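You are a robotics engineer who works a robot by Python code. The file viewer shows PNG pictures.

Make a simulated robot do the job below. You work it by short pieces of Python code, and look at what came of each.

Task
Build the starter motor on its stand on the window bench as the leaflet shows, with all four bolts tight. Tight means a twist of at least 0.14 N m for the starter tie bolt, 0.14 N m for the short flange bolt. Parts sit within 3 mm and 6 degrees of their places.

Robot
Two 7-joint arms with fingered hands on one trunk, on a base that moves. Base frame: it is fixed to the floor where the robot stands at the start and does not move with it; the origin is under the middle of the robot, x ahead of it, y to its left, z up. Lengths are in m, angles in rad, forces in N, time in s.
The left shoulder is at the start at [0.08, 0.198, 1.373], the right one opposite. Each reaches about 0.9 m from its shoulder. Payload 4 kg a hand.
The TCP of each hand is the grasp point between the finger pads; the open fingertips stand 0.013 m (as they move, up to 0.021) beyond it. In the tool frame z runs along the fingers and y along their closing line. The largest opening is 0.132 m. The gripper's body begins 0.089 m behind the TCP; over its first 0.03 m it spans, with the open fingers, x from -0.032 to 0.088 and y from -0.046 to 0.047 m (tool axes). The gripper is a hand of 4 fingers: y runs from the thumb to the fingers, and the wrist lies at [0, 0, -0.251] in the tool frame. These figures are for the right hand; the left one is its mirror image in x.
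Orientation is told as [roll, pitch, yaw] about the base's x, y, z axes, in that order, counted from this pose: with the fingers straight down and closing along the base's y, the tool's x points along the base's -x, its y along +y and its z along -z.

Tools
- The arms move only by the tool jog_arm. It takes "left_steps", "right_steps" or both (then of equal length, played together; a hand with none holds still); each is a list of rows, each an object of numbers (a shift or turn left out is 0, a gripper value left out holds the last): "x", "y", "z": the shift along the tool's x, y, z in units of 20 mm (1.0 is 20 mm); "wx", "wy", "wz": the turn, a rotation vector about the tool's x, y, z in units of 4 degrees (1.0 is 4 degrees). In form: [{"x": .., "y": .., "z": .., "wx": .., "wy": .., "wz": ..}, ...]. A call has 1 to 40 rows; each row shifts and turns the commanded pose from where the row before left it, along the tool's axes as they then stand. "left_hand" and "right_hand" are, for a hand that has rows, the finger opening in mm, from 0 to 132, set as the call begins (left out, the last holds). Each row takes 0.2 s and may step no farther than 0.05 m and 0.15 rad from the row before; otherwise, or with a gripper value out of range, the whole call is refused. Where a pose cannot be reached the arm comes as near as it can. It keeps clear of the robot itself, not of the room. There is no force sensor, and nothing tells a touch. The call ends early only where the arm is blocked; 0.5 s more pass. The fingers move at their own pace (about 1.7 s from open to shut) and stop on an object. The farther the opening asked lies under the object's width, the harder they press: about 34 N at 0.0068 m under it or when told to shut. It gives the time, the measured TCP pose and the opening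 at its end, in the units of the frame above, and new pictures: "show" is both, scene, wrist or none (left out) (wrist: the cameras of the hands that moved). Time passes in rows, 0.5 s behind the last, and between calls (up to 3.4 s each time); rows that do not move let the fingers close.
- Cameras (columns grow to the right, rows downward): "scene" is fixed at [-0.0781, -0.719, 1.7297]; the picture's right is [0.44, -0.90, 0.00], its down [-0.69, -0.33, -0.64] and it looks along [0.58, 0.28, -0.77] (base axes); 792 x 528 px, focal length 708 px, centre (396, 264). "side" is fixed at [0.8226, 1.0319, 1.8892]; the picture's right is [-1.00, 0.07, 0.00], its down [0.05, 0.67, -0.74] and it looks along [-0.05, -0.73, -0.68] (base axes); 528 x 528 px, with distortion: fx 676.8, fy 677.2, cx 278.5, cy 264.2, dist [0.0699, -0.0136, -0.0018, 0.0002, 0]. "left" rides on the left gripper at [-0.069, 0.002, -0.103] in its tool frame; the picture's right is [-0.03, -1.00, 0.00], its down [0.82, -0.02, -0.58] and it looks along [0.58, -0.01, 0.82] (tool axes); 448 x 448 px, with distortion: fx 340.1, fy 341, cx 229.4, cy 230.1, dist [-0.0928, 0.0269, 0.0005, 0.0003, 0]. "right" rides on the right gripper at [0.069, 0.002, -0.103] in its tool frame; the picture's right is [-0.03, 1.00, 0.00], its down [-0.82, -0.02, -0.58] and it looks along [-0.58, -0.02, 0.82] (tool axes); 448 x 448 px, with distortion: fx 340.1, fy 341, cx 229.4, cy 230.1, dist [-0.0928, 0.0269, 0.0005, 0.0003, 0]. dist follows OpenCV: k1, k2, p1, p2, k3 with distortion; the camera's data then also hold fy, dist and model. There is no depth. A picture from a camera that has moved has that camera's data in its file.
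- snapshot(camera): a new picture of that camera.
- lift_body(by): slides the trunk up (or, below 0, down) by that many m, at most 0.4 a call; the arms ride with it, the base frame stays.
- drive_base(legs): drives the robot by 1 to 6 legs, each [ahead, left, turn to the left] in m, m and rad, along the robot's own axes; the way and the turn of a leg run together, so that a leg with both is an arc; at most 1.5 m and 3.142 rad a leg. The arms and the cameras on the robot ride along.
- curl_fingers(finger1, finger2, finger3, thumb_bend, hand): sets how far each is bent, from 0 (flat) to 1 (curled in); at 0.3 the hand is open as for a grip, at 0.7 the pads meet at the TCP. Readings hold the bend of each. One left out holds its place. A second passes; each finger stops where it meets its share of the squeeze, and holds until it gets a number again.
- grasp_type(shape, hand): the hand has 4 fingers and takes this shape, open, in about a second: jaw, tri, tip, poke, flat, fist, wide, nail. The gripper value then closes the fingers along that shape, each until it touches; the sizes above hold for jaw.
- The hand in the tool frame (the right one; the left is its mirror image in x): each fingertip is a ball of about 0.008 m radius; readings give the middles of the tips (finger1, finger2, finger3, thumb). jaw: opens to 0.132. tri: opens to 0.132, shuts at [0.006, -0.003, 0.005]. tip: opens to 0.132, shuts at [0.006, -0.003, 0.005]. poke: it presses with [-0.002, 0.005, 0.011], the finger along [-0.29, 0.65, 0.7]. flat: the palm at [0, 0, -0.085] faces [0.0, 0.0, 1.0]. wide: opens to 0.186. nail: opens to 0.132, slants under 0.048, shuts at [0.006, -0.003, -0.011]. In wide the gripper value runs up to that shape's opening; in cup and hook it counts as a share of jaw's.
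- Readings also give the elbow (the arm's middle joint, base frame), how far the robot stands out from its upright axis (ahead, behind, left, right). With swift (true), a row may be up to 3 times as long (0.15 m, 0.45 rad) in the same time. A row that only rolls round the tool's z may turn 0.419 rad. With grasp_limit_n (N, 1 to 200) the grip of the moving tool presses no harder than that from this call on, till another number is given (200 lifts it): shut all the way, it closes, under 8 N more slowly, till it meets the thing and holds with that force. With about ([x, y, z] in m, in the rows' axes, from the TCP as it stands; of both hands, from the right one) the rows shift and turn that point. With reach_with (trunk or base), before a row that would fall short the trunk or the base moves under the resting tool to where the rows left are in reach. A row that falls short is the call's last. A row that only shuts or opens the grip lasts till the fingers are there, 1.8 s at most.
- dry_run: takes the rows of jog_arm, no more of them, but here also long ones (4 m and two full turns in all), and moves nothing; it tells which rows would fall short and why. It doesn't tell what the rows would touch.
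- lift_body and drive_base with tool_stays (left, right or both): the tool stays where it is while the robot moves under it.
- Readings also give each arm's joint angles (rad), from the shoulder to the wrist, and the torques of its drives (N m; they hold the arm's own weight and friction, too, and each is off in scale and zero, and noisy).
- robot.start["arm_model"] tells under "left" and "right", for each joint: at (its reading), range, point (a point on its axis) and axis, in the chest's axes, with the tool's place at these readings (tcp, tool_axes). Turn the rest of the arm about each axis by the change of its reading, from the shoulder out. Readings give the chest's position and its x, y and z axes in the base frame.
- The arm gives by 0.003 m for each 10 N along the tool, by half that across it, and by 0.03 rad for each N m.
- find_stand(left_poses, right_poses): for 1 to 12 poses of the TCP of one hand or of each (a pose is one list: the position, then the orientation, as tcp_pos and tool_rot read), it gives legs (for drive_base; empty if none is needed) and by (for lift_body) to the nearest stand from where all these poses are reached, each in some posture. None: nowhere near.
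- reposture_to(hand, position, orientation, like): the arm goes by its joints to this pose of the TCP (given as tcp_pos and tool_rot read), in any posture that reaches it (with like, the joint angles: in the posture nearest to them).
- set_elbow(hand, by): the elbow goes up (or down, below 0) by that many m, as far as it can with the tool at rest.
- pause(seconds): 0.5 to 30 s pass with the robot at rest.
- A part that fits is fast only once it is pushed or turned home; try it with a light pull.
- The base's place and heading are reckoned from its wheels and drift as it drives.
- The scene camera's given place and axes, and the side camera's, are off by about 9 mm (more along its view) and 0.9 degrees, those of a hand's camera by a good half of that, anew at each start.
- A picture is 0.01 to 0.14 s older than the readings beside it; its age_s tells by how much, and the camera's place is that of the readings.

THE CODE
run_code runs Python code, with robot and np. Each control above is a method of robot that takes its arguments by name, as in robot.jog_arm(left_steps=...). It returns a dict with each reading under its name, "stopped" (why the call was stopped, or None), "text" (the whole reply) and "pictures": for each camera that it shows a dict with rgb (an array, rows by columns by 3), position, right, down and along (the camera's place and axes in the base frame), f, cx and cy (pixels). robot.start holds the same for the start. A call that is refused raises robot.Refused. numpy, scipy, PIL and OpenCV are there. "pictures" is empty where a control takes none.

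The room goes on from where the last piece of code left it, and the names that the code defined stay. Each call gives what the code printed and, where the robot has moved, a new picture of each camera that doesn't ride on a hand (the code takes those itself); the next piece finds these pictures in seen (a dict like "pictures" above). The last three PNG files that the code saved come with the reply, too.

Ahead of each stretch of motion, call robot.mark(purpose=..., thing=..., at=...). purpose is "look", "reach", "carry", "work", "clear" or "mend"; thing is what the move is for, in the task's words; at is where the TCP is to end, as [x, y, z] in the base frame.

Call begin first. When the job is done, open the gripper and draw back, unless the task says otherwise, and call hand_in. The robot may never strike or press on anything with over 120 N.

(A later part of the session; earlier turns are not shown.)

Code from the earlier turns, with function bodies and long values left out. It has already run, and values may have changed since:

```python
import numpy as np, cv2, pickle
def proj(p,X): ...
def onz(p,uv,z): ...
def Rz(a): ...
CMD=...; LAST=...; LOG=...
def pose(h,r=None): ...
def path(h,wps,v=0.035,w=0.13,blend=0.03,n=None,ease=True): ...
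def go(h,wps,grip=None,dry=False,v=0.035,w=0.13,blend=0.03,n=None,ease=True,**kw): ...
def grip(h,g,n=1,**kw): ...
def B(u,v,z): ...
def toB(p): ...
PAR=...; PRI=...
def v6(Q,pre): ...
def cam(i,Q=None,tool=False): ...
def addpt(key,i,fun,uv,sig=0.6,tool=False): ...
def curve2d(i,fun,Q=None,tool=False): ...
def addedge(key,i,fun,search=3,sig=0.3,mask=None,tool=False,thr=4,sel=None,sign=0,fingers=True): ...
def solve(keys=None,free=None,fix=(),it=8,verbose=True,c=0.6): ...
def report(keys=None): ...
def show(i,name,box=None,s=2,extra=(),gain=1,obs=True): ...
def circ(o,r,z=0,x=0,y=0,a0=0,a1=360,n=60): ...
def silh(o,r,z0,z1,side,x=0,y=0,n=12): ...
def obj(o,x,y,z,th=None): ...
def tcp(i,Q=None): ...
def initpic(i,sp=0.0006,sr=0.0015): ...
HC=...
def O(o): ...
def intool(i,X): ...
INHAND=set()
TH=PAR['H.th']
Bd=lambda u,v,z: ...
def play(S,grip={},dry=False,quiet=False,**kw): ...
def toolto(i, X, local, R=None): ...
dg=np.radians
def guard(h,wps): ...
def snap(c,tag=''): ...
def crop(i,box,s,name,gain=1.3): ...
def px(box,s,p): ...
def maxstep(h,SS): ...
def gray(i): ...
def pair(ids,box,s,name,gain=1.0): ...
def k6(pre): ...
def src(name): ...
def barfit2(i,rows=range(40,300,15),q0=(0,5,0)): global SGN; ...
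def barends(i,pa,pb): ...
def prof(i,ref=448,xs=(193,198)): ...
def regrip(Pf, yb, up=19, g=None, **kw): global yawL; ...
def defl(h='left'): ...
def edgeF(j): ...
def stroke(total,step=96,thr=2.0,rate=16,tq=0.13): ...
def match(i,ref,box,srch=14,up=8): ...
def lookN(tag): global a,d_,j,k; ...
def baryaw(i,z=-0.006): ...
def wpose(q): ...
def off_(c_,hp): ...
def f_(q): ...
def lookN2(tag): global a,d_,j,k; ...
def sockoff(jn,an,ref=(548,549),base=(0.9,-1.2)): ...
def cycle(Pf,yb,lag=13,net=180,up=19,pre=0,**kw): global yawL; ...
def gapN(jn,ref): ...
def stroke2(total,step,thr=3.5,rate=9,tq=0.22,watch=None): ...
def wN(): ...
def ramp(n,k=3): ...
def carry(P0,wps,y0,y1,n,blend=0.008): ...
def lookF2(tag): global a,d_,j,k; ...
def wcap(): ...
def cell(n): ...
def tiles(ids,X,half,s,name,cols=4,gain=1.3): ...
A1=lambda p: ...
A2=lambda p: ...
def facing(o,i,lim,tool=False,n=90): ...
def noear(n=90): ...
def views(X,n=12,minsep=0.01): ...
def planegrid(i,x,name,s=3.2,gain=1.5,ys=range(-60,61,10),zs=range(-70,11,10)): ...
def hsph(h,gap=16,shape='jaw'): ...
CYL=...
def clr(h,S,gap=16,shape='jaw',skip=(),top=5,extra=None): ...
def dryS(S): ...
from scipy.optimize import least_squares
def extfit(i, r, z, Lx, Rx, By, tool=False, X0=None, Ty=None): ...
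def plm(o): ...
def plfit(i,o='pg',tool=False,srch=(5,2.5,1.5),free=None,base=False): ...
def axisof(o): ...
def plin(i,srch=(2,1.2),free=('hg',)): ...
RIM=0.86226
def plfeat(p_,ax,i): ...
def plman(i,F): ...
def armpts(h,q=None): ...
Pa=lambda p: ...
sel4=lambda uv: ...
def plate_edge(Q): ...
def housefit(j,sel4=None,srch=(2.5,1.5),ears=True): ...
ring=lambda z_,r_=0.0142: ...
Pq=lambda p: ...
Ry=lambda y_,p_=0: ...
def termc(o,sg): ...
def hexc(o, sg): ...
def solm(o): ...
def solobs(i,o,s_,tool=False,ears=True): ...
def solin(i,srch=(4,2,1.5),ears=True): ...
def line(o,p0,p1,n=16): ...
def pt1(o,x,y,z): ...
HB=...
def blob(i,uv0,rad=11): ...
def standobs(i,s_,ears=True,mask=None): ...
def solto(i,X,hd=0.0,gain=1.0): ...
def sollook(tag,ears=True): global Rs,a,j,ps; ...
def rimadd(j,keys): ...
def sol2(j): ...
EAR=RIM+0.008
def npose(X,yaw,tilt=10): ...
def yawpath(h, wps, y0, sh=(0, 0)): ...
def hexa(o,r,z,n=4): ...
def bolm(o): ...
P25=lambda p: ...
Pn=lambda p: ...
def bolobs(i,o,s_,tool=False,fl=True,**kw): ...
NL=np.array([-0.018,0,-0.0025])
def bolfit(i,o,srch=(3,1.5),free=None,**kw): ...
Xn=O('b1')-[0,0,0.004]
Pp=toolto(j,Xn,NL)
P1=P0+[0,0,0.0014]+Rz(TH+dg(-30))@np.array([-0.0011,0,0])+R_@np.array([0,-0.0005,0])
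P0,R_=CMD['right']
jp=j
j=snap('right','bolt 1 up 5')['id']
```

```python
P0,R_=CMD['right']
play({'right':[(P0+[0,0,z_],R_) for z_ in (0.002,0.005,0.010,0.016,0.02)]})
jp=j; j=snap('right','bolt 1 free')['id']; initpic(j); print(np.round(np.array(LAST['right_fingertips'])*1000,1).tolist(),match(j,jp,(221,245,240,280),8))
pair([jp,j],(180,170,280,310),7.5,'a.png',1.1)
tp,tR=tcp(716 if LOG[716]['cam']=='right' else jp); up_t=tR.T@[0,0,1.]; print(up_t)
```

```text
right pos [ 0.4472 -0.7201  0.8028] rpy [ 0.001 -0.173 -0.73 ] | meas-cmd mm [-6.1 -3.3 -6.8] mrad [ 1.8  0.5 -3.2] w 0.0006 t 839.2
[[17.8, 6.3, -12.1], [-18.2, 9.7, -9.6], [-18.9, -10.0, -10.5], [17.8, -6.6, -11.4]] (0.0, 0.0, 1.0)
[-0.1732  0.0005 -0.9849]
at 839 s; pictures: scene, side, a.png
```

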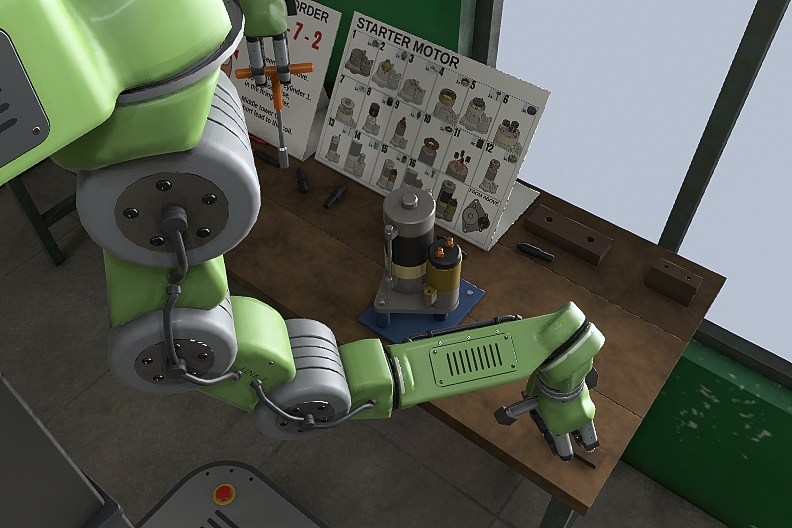

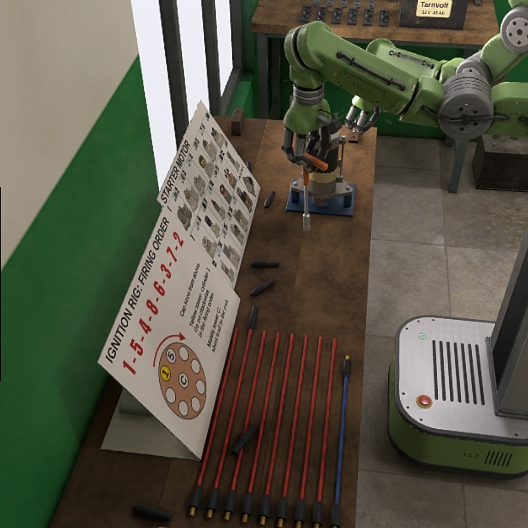

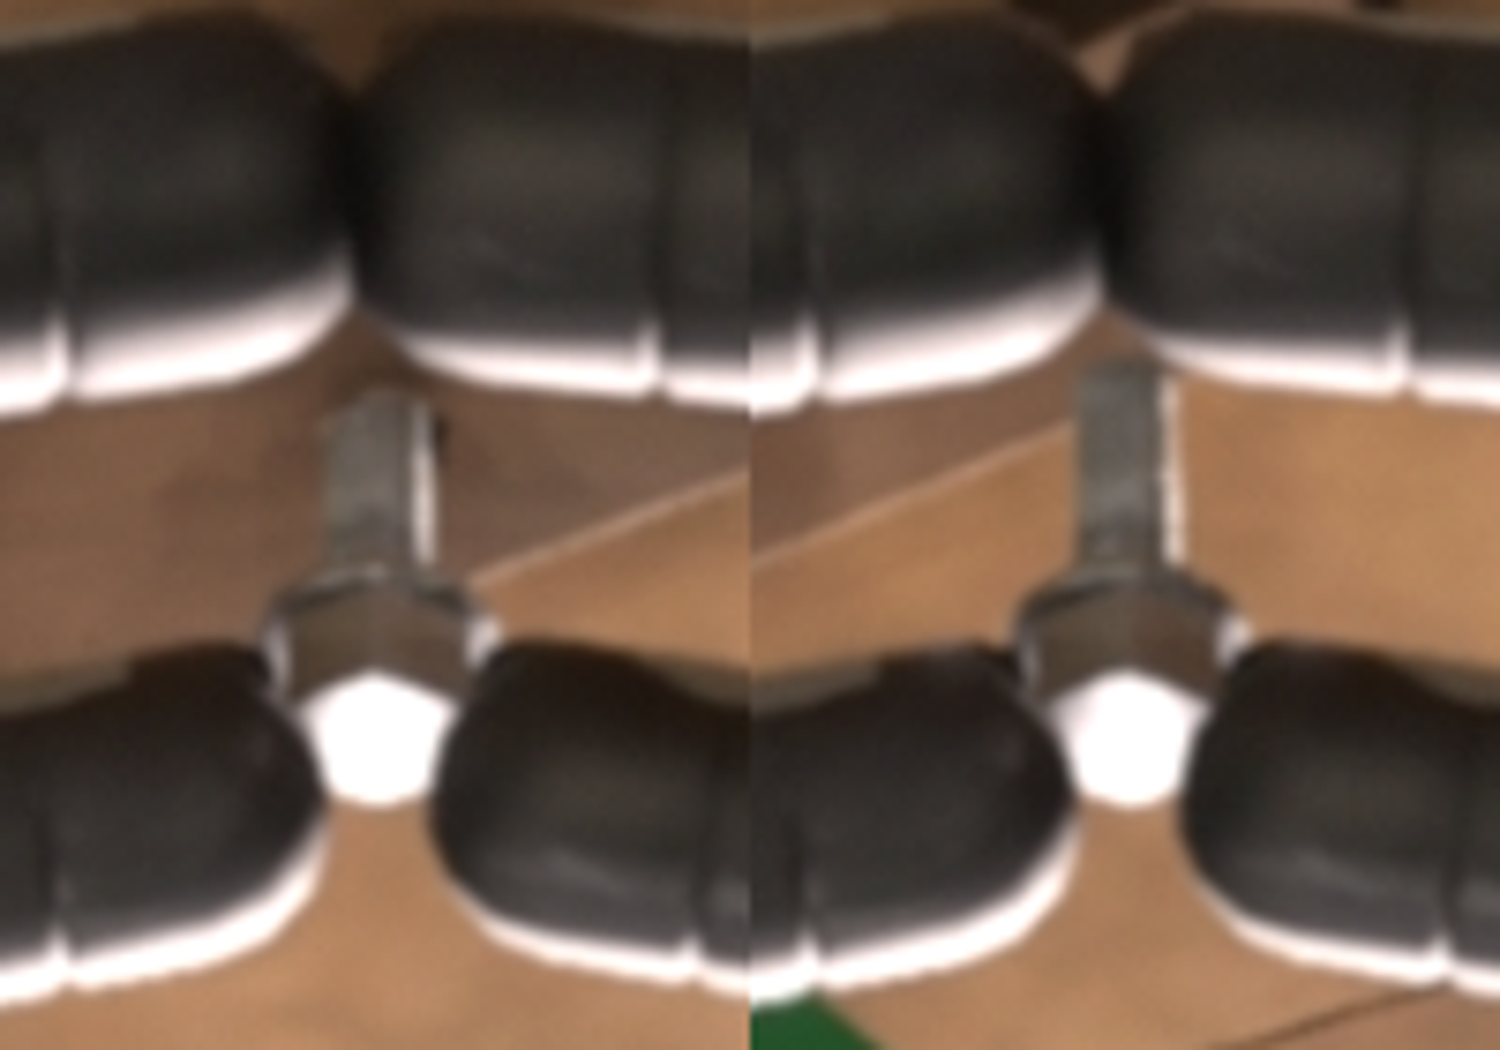

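```python
ct=cam(j,tool=True); P75=lambda p:px((180,170),7.5,p)
print('reading-based head in tool',np.round(intool(716,O('b1'))*1000,2) if LOG[716]['cam']=='right' else None)
def boltin(i,head,tipnear,z=-0.0055,ax=None,L=None,show_=True):
    # head: px of the top face's centre, tipnear: px of the tip's near edge; returns head, tip (tool frame) and axis
    ct=cam(i,tool=True); H_=onz(ct,head,z); a_=np.linspace(0,2*np.pi,180)[:,None]
    def f_(x):
        ax_=np.array([x[0],x[1],-1.]); ax_/=np.linalg.norm(ax_); T_=H_-x[2]*ax_; e1=np.cross(ax_,[0,1,0]); e1/=np.linalg.norm(e1); e2=np.cross(ax_,e1)
        uv=np.array(proj(ct,T_+0.003*(np.cos(a_)*e1+np.sin(a_)*e2)))
        return [uv[:,1].min()-tipnear[1],(uv[:,0].min()+uv[:,0].max())/2-tipnear[0],(x[0]-ax[0]/-ax[2])*300 if L is None else (x[2]-L)*1e5]
    s_=least_squares(f_,[ax[0],ax[1],0.027]); x=s_.x; ax_=np.array([x[0],x[1],-1.]); ax_/=np.linalg.norm(ax_)
    print('head',np.round(H_*1000,2),'tip',np.round((H_-x[2]*ax_)*1000,2),'L',round(x[2]*1000,2),'axis deg',np.round(np.degrees(np.arcsin(ax_[:2])),2)); return H_,H_-x[2]*ax_,ax_
Hb,Tb,axb=boltin(j,P75((378,741)),P75((378,357)),ax=up_t)
crop(j,(205,200,255,290),12,'a.png',1.2)
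RN=Ry(11,-10); OFFR=pose('right')[0]-CMD['right'][0]; print(OFFR)
PNH=B(-0.037-0.009,-0.068-0.001,EAR+0.010)-RN@Tb-OFFR
P0,R_=CMD['right']
S=path('right',[(P0+Bd(-5,30,75),Ry(-22,-10)),(PNH+Bd(-22,-60,8),Ry(6,-10)),(PNH+Bd(-10,-4,3),RN),(PNH,RN)],v=0.026,blend=0.035)
CYL.pop('b1',None); BTX=np.array([list(Tb)+[0.003]])
print(len(S),maxstep('right',S)); clr('right',[(P+OFFR,R_) for P,R_ in S],gap=3,shape='nail',extra=BTX); guard('right',S[::3]); r=dryS({'right':S})
```

```text
reading-based head in tool [-17.4   -0.31  -6.21]
head [-18.15   0.1   -5.5 ] tip [-13.59   0.21  20.43] L 26.33 axis deg [-9.97 -0.25]
[-0.0061 -0.0033 -0.0068]
17 [np.float64(0.024824290723185056), np.float64(0.07007763789276468)]
right clear: [('hsN', 7.1, 16, [-14, 0, 20]), ('sol', 11.5, 16, [-18, -10, -11]), ('tieN', 12.2, 16, [-18, 51, -43]), ('earN', 14.3, 16, [-18, 51, -43]), ('yoke', 16.0, 16, [-18, 51, -43])]
guard (r,dz,margin) [(0.4, -0.599, 0.128), (0.389, -0.558, 0.101), (0.362, -0.521, 0.06), (0.339, -0.509, 0.032), (0.334, -0.502, 0.025), (0.348, -0.507, 0.026)]
every row is in reach
at 839 s; pictures: scene, side, a.png
```

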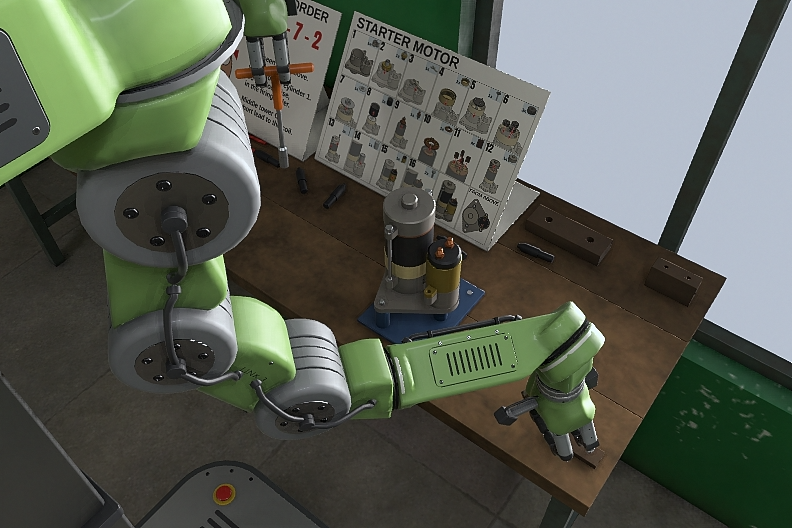

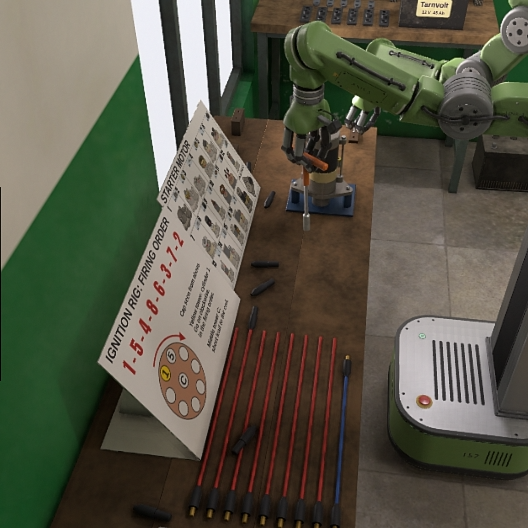

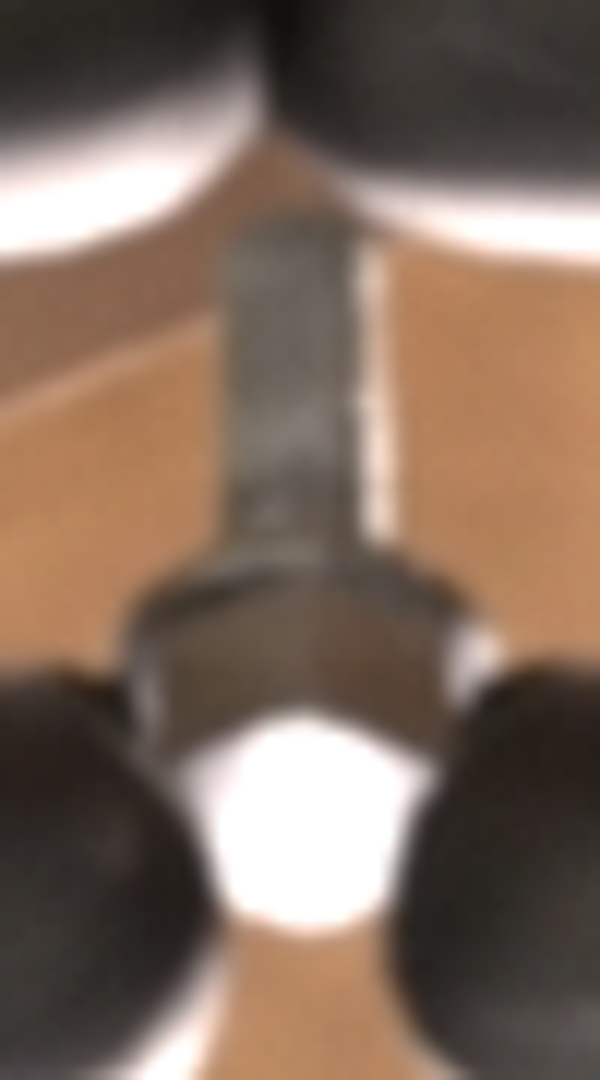

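```python
S=path('right',[(P0+Bd(10,30,70),Ry(-22,-10)),(PNH+Bd(-3,-80,6),Ry(6,-10)),(PNH+Bd(-2,-12,2),RN),(PNH,RN)],v=0.026,blend=0.035)
clr('right',[(P+OFFR,R_) for P,R_ in S],gap=3,shape='nail',extra=BTX); guard('right',S[::3])
r=play({'right':S}); jb=j
j=snap('right','bolt 1 over ear')['id']; initpic(j); a=snap('scene')['id']; print(LAST['right_joint angles'],np.round(np.array(LAST['right_fingertips'])*1000,1).tolist(),match(j,jb,(221,245,240,280),8))
S2=solm('s2'); PAR['s2.z']=RIM+0.0003
show(j,'a.png',(90,60,370,340),4,extra=[S2[k_] for k_ in ('base','hB','eB','y1')]+[HC['hN'],HC['eN']],gain=1.1); crop(a,(385,215,475,320),9,'c.png',1.6)
```

```text
right clear: [('hsN', 7.1, 15, [-14, 0, 20]), ('sol', 11.5, 15, [-18, -10, -11]), ('tieN', 12.2, 15, [-18, 51, -43]), ('earN', 14.3, 15, [-18, 51, -43]), ('yoke', 16.0, 15, [-18, 51, -43])]
guard (r,dz,margin) [(0.401, -0.599, 0.129), (0.396, -0.557, 0.108), (0.373, -0.523, 0.072), (0.355, -0.507, 0.048), (0.349, -0.505, 0.041), (0.352, -0.508, 0.042)]
right pos [ 0.5273 -0.4673  0.9009] rpy [ 0.005 -0.177 -0.018] | meas-cmd mm [-3.9 -0.5 -3.9] mrad [ 4.9 -2.5 -6.1] w 0.0006 t 843.0
[-0.051, -0.546, 0.867, 1.436, 0.651, -1.923, -1.082] [[17.8, 6.3, -12.1], [-18.2, 9.7, -9.6], [-18.9, -10.0, -10.5], [17.8, -6.6, -11.4]] (4.875, -8.0, 0.04)
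at 843 s; pictures: scene, side, a.png, c.png
```

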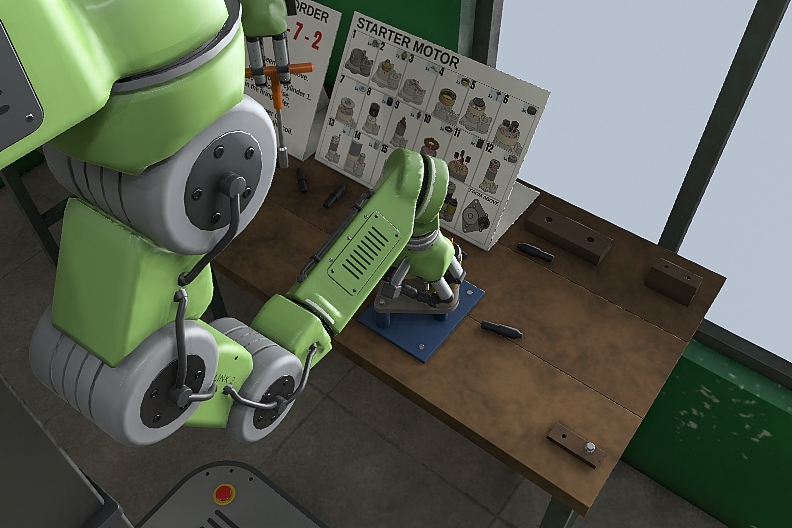

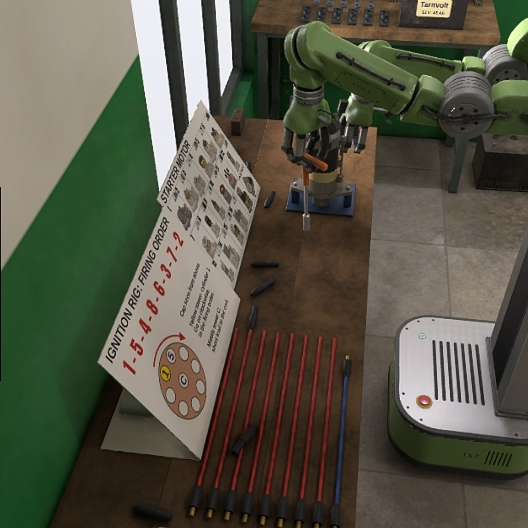

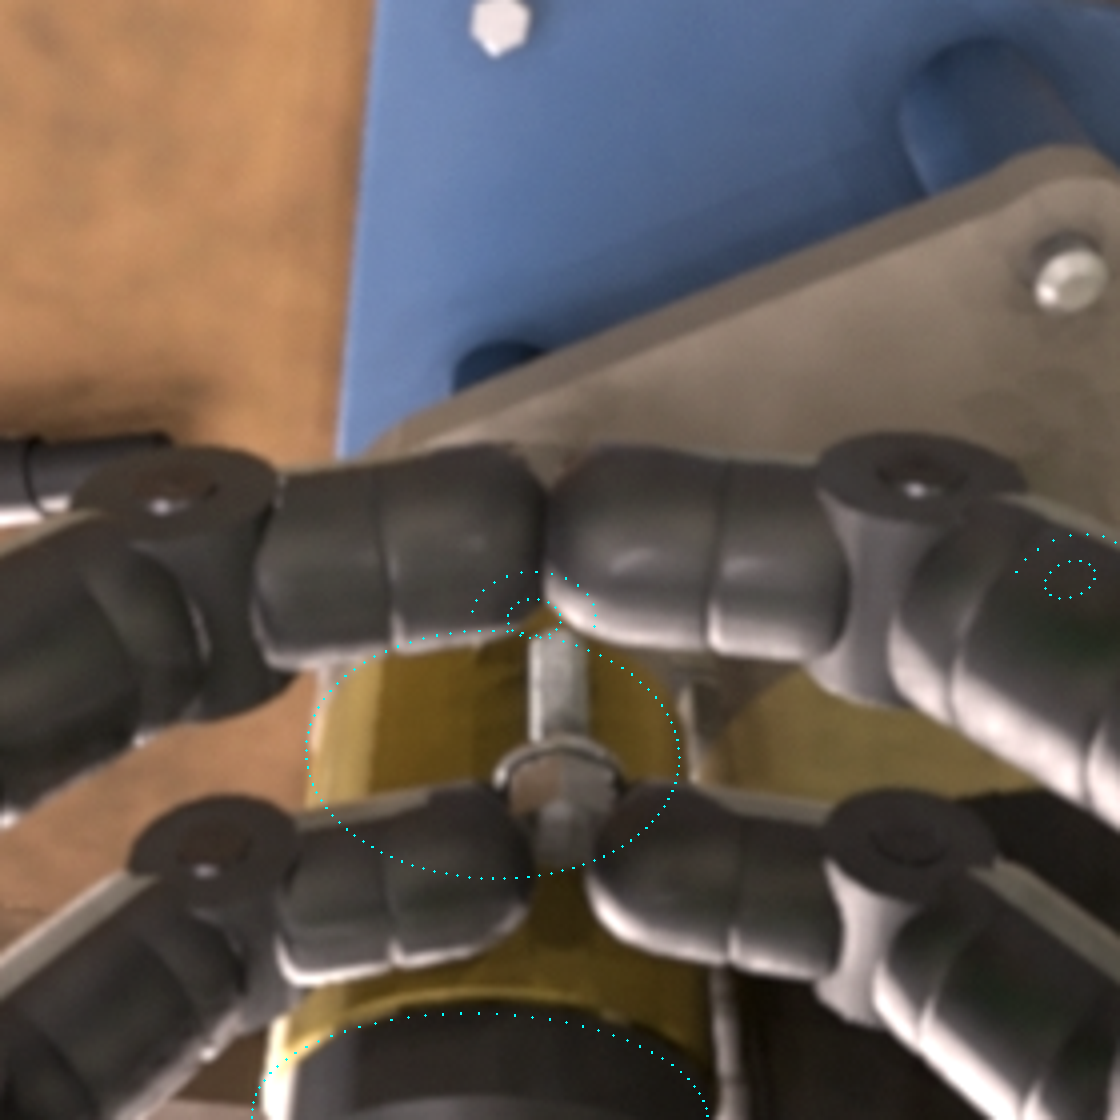

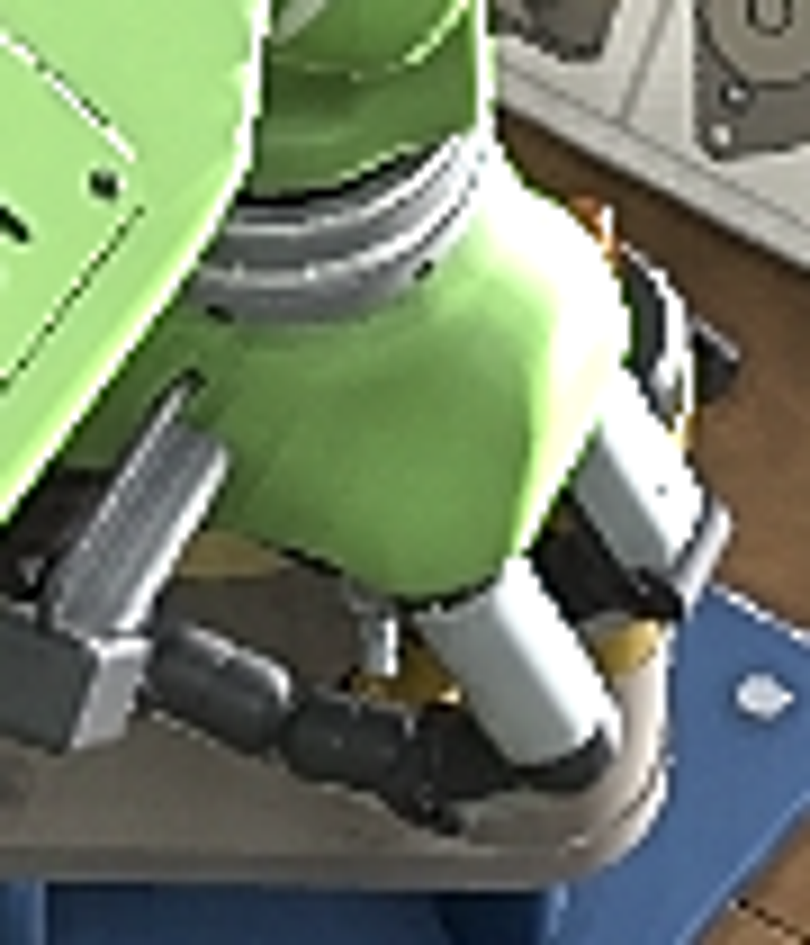

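```python
print([k_ for k_ in PAR if k_.endswith('.x') and not k_.startswith('p')][-40:])
show(j,'a.png',(0,0,448,448),3,extra=[S2[k_] for k_ in ('sL','sR','y1','top','tA','tB')]+[HB['pe'],pt1('H','H.sBu','H.sBv','H.sz'),line('H',(-0.08964,-0.1,'H.pz'),(-0.08964,0.038,'H.pz')),circ('H',0.004,-0.036,x=-0.07,n=12),circ('H',0.038,0.0),circ('H',0.038,0.02)],gain=1.2)
```

```text
['q1.x', 'ce.x', 'lc.x', 'ca.x', 'hc.x', 'rg3.x', 'c2.x', 'qL.x', 'hqL.x', 'hq1.x', 's1.x', 'q2.x', 'hq2.x', 'rg4.x', 's2.x', 's0.x', 'hv.x', 'v2.x', 'tb.x', 'ht.x', 't2.x', 'ar.x', 'bh.x', 'ha.x', 'k1.x', 'a2.x', 'k2.x', 'hb.x', 'hk.x', 'b2.x', 'hL.x', 'hR.x', 'hN.x', 'e1.x', 'e2.x', 'hE.x', 'e3.x', 'so.x', 'hs.x', 'b1.x']
at 843 s; pictures: a.png
```

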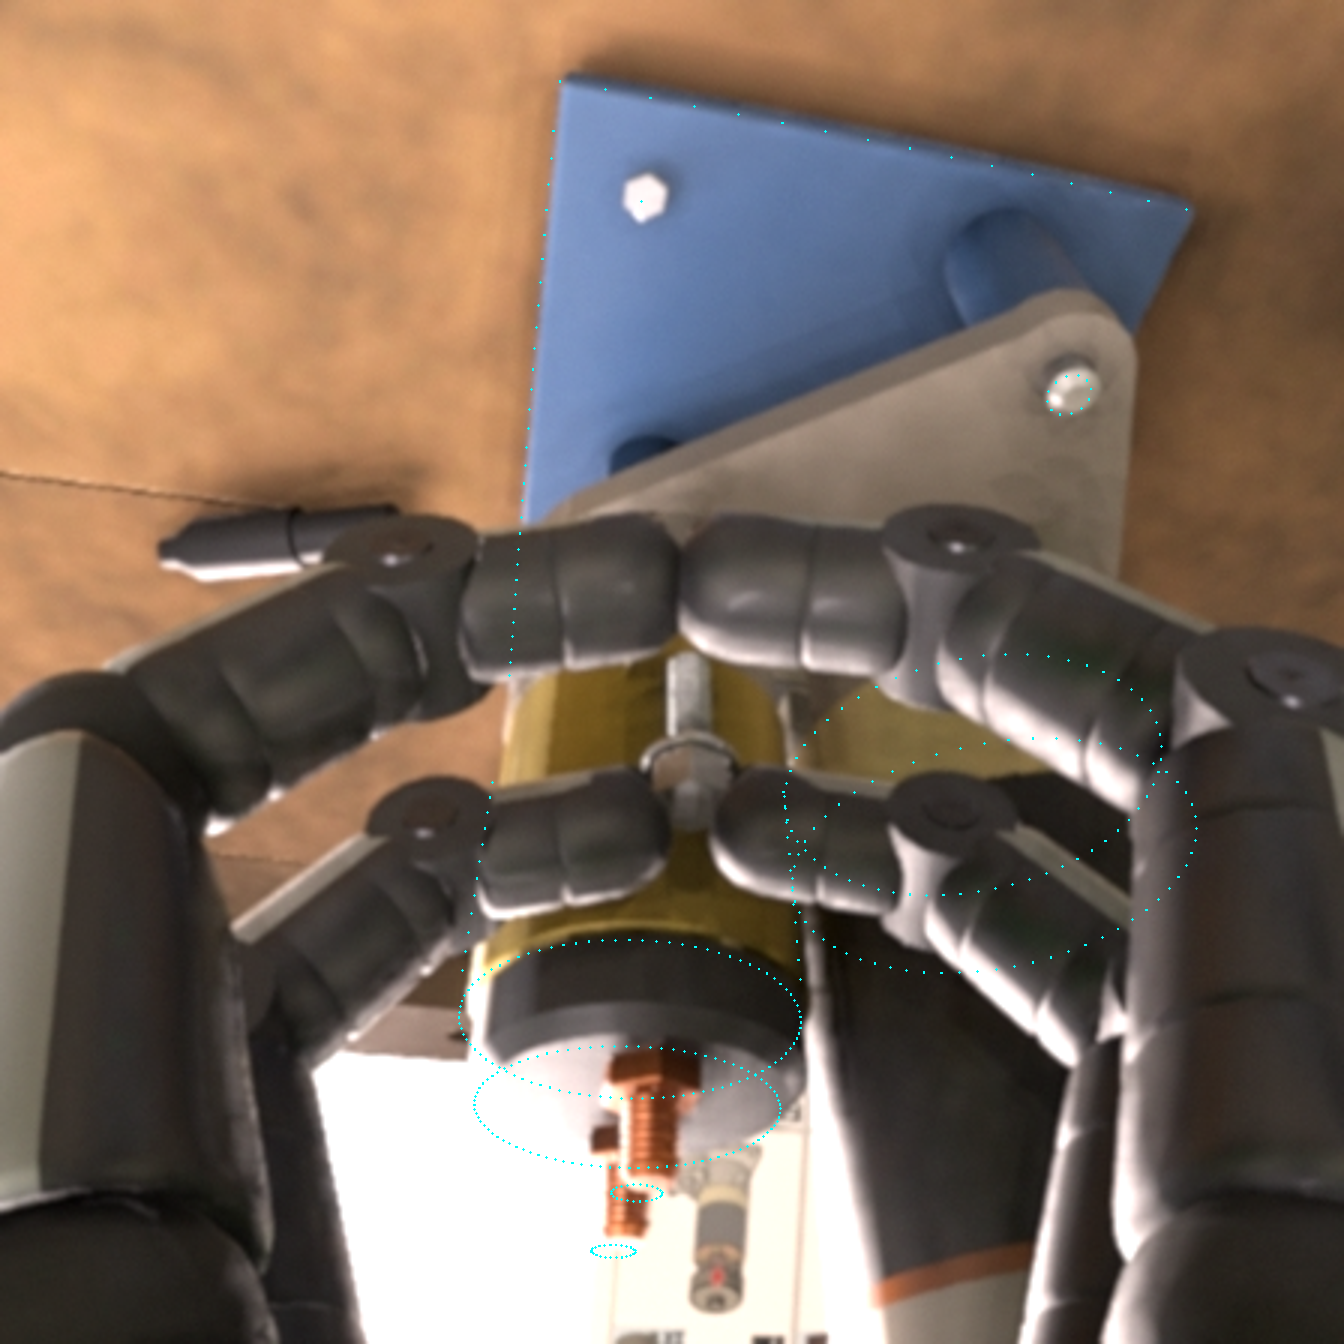

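```python
print('s2.tx' in PAR,'s2' in INHAND)
X=B(0,-0.0678,RIM+0.0002); obj('sf',*X,TH); SF=solm('sf')
P3=lambda p:px((0,0),3,p)
def solloc(j,m0=None,pts=None,srch=(4,2,1.5),sig=(0.004,0.004,0.0015,0.003,0.003,0.008),stand='B'):
    initpic(j); m0=np.zeros(6) if m0 is None else m0
    for n_,s_,m_ in zip(k6('p%d'%j),sig,m0): PRI[n_]=(m_,s_); PAR[n_]=m_
    base=[]
    if pts:
        for nm,(f,uv) in pts.items(): addpt(nm,j,f,[uv],sig=0.7); base.append((nm,j))
        solve(base,free=['p%d'%j],verbose=False)
    for s_ in srch:
        keys=list(base)
        for nm in stand:
            f=pt1('H','H.s%su'%nm,'H.s%sv'%nm,'H.sz'); u0=curve2d(j,f)[0]; addpt('sb'+nm,j,f,[blob(j,blob(j,u0))],sig=0.3); keys.append(('sb'+nm,j))
        addedge('hbpe',j,HB['pe'],search=s_,thr=2); keys.append(('hbpe',j))
        addedge('sfy1',j,circ('sf',0.0258,0.0566,n=90),search=s_,thr=2,sel=facing('sf',j,60),fingers=False); addedge('sftop',j,SF['top'],search=s_,thr=2,sel=facing('sf',j,55),fingers=False); keys+=[('sfy1',j),('sftop',j)]
        for sd in (1,-1):
            addedge('sfs%d'%sd,j,silh('sf',0.027,0.002,0.055,sd,n=28),search=s_,thr=2,fingers=False,sel=lambda uv:((uv[:,1]>232)&(uv[:,1]<257))|(uv[:,1]>310)); keys.append(('sfs%d'%sd,j))
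        solve(keys,free=['p%d'%j],verbose=False)
    report(keys); print('corr',np.round(v6(PAR,'p%d'%j)*1000,1))
solloc(j,pts=dict(tN=(pt1('sf',-0.013,0,'SO.ht'),P3((654,1180))),tF=(pt1('sf',0.013,0,'SO.ht'),P3((626,1233)))))
show(j,'a.png',(140,190,290,420),6,extra=[SF[k_] for k_ in ('hB','eB','base','tA','tB')],gain=1.2)
tp,tR=tcp(j); print('tip at',toB(tp+tR@Tb))
crop(j,(205,200,255,290),12,'b.png',1.2)
```

```text
False False
tN@719:1.40/2 tF@719:1.89/2 sbB@719:0.13/2 hbpe@719:0.10/19 sfy1@719:1.73/24 sftop@719:0.08/25 sfs1@719:0.29/10 sfs-1@719:0.28/10
corr [-0.2 -1.3  1.8  5.9 -2.5  5. ]
tip at [-0.0438 -0.0671  0.8845]
at 843 s; pictures: a.png, b.png
```

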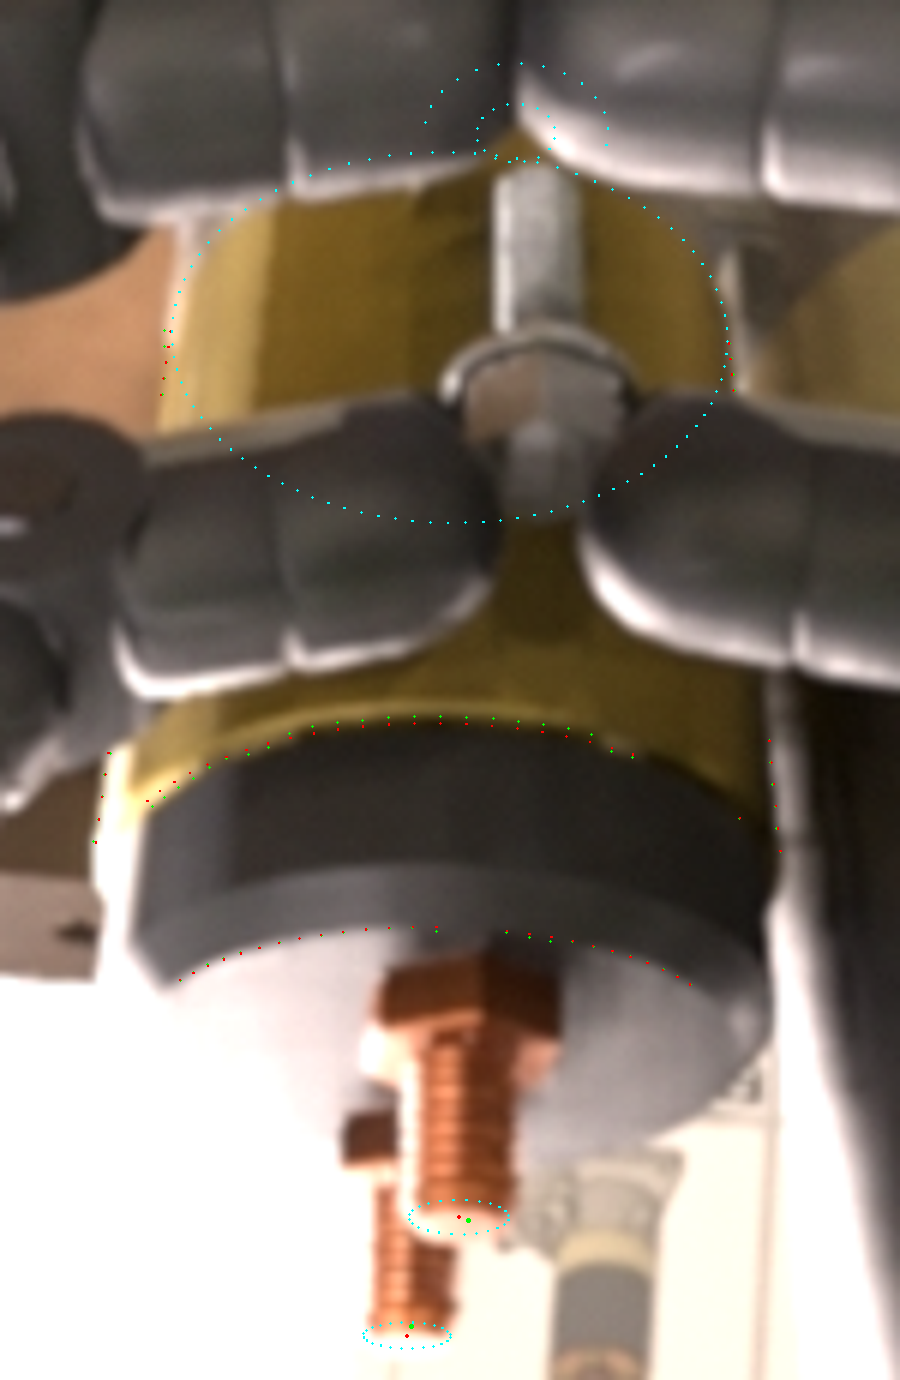

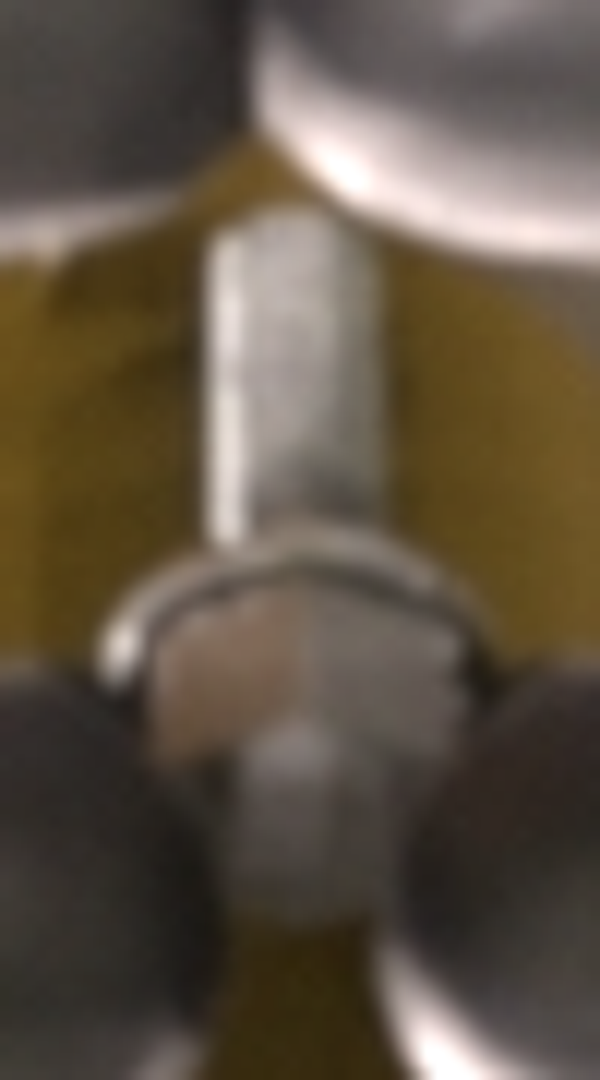

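```python
HN=B(-0.037,-0.0678,EAR+0.0002)
P1=toolto(j,HN+Bd(-0.3,0,2.5),Tb); P0,R_=CMD['right']; print(np.round((Rz(-TH)@(P1-P0))*1000,2))
go('right',[(P1+[0,0,0.005],None),(P1,None)],n=5,blend=0.003)
jp=j; j=snap('right','bolt 1 at ear')['id']; a=snap('scene')['id']
solloc(j,m0=v6(PAR,'p%d'%jp),srch=(3,2,1.5),sig=(0.002,0.002,0.001,0.002,0.002,0.005)); tp,tR=tcp(j); print('tip at',toB(tp+tR@Tb),np.round(np.array(LAST['right_fingertips'])*1000,1).tolist())
show(j,'a.png',(195,195,265,260),16,extra=[SF[k_] for k_ in ('hB','eB')],gain=1.4,obs=False); crop(j,(205,200,255,290),12,'b.png',1.3); crop(a,(410,265,450,305),20,'c.png',1.6)
```

```text
[  6.49  -0.73 -11.5 ]
right pos [ 0.5346 -0.4701  0.8886] rpy [ 0.005 -0.178 -0.021] | meas-cmd mm [-2.7 -1.3 -4.7] mrad [ 4.9 -3.5 -9.1] w 0.0007 t 844.3
sbB@721:0.05/2 hbpe@721:0.06/19 sfy1@721:1.13/19 sftop@721:0.18/24 sfs1@721:0.21/12 sfs-1@721:0.12/11
corr [-0.3 -1.5  1.2  5.9 -2.2  6.1]
tip at [-0.0371 -0.0691  0.8724] [[17.8, 6.3, -12.1], [-18.2, 9.7, -9.6], [-18.9, -10.0, -10.5], [17.8, -6.6, -11.4]]
at 844 s; pictures: scene, side, a.png, b.png, c.png
```

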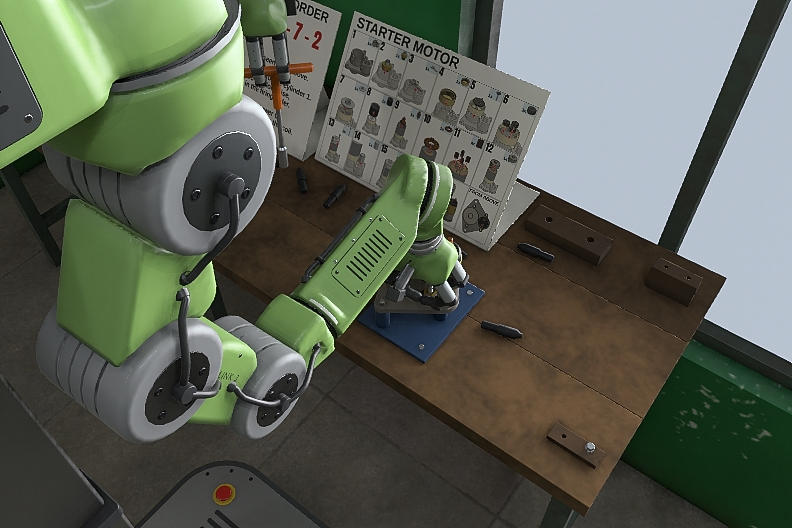

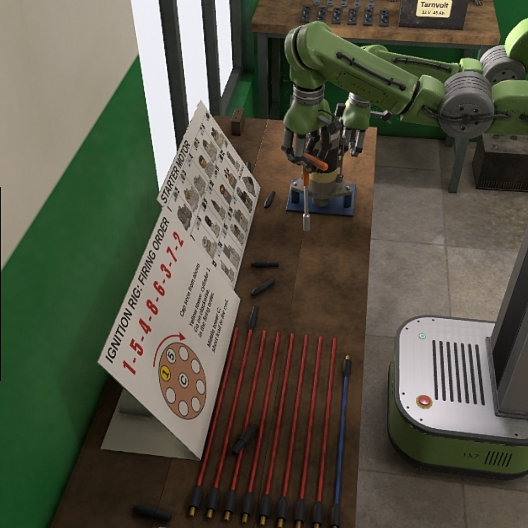

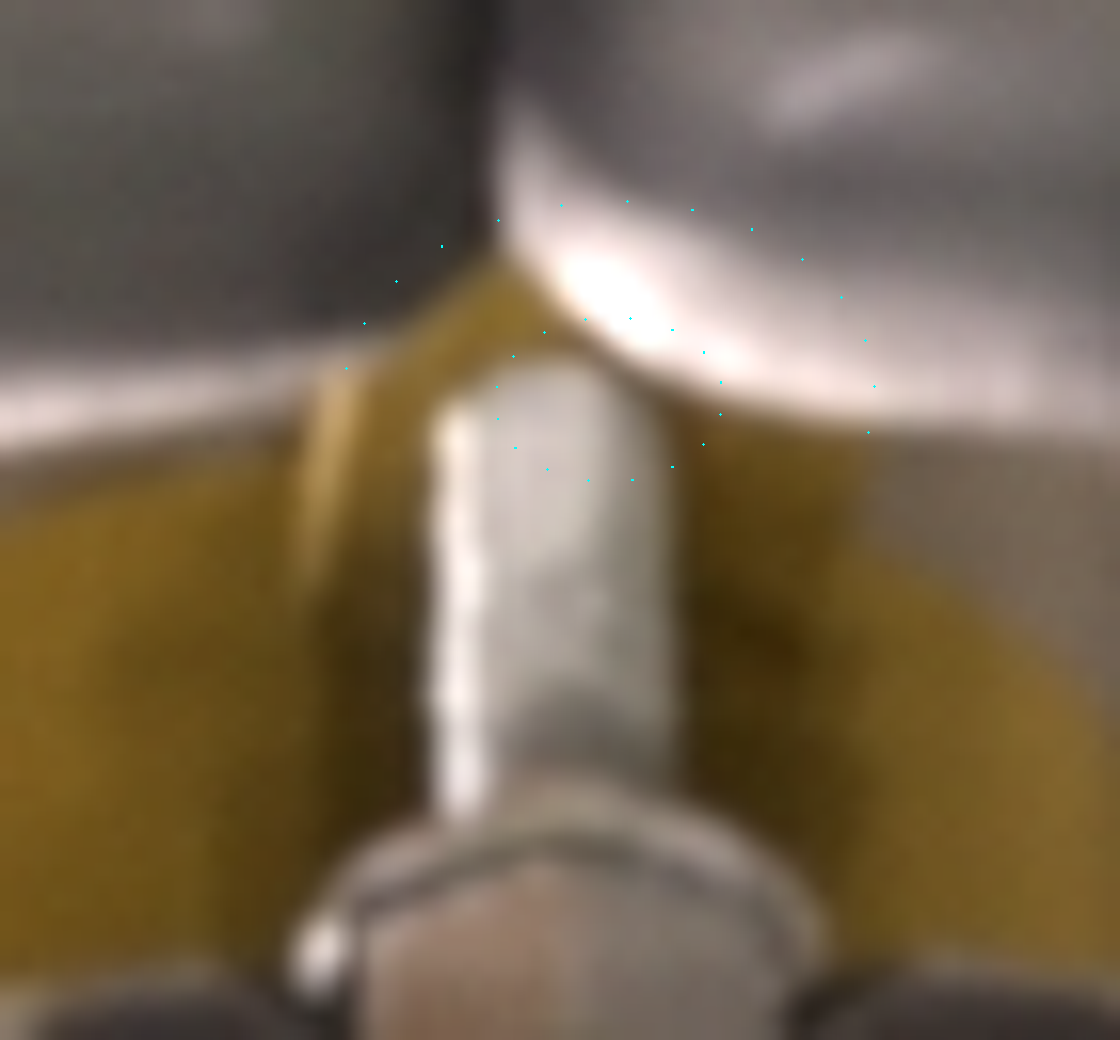

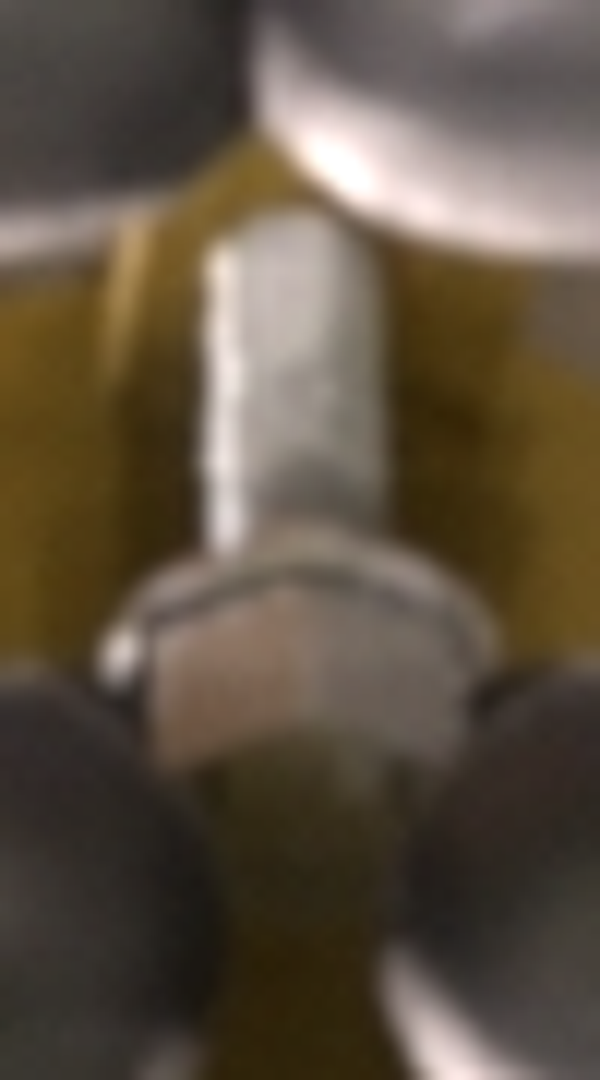

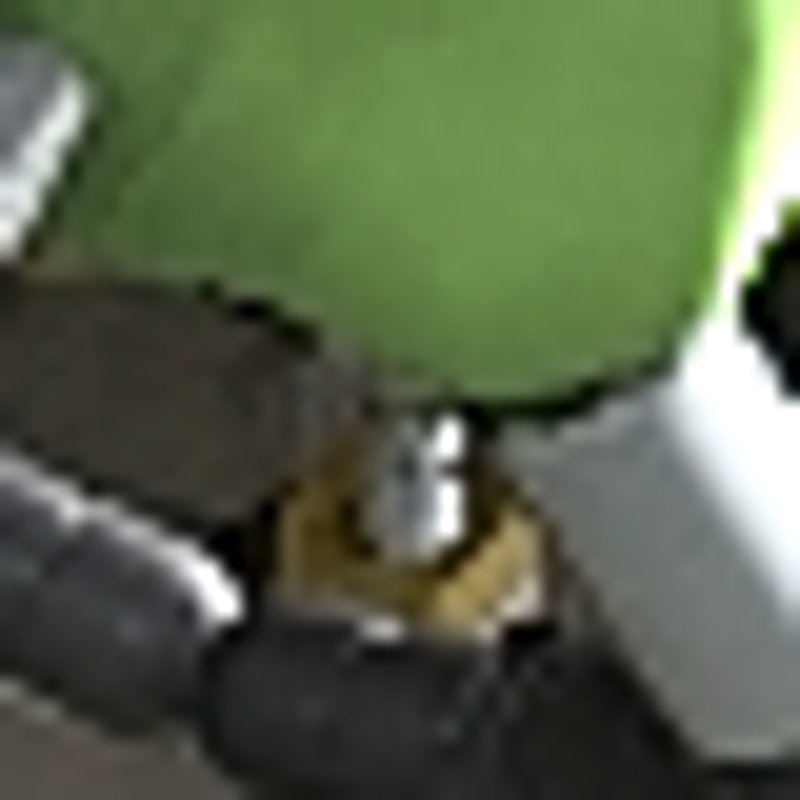

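```python
def bolook(tag,sm=(0.002,0.002,0.001,0.002,0.002,0.005),hole='hB',ear='eB',**kw):
    global j,a
    jp=j; j=snap('right',tag)['id']; a=snap('scene',tag)['id']
    solloc(j,m0=v6(PAR,'p%d'%jp),srch=(3,2,1.5),sig=sm,**kw); tp,tR=tcp(j); print('tip at',toB(tp+tR@Tb),np.round(np.array(LAST['right_fingertips'])*1000,1).tolist(),'head moved',match(j,jp,(212,240,248,268),6),LAST['right_joint torques'])
    show(j,'a.png',(195,195,265,275),13,extra=[SF[hole],SF[ear]],gain=1.4,obs=False); crop(a,(410,265,450,305),20,'c.png',1.6)
P0,R_=CMD['right']; P1=P0+Bd(-0.2,1.6,-0.9)
play({'right':[(P1+Bd(0,0,0.5),R_),(P1,R_)]}); bolook('bolt 1 over hole')
```

```text
right pos [ 0.5337 -0.4691  0.8881] rpy [ 0.004 -0.179 -0.018] | meas-cmd mm [-3.8 -1.9 -4.3] mrad [ 3.9 -4.5 -6.2] w 0.0007 t 845.1
sbB@723:0.08/2 hbpe@723:0.04/19 sfy1@723:1.66/19 sftop@723:0.17/24 sfs1@723:0.12/10 sfs-1@723:0.14/12
corr [-0.2 -0.8  1.6  5.7 -2.   5.8]
tip at [-0.0378 -0.0675  0.8724] [[17.8, 6.3, -12.1], [-18.1, 10.8, -9.8], [-17.8, -9.6, -10.5], [17.8, -6.6, -11.4]] head moved (-0.875, 0.125, 0.91) [-0.36, 6.43, 8.17, 5.48, 0.19, 0.2, 0.11]
at 845 s; pictures: scene, side, a.png, c.png
```

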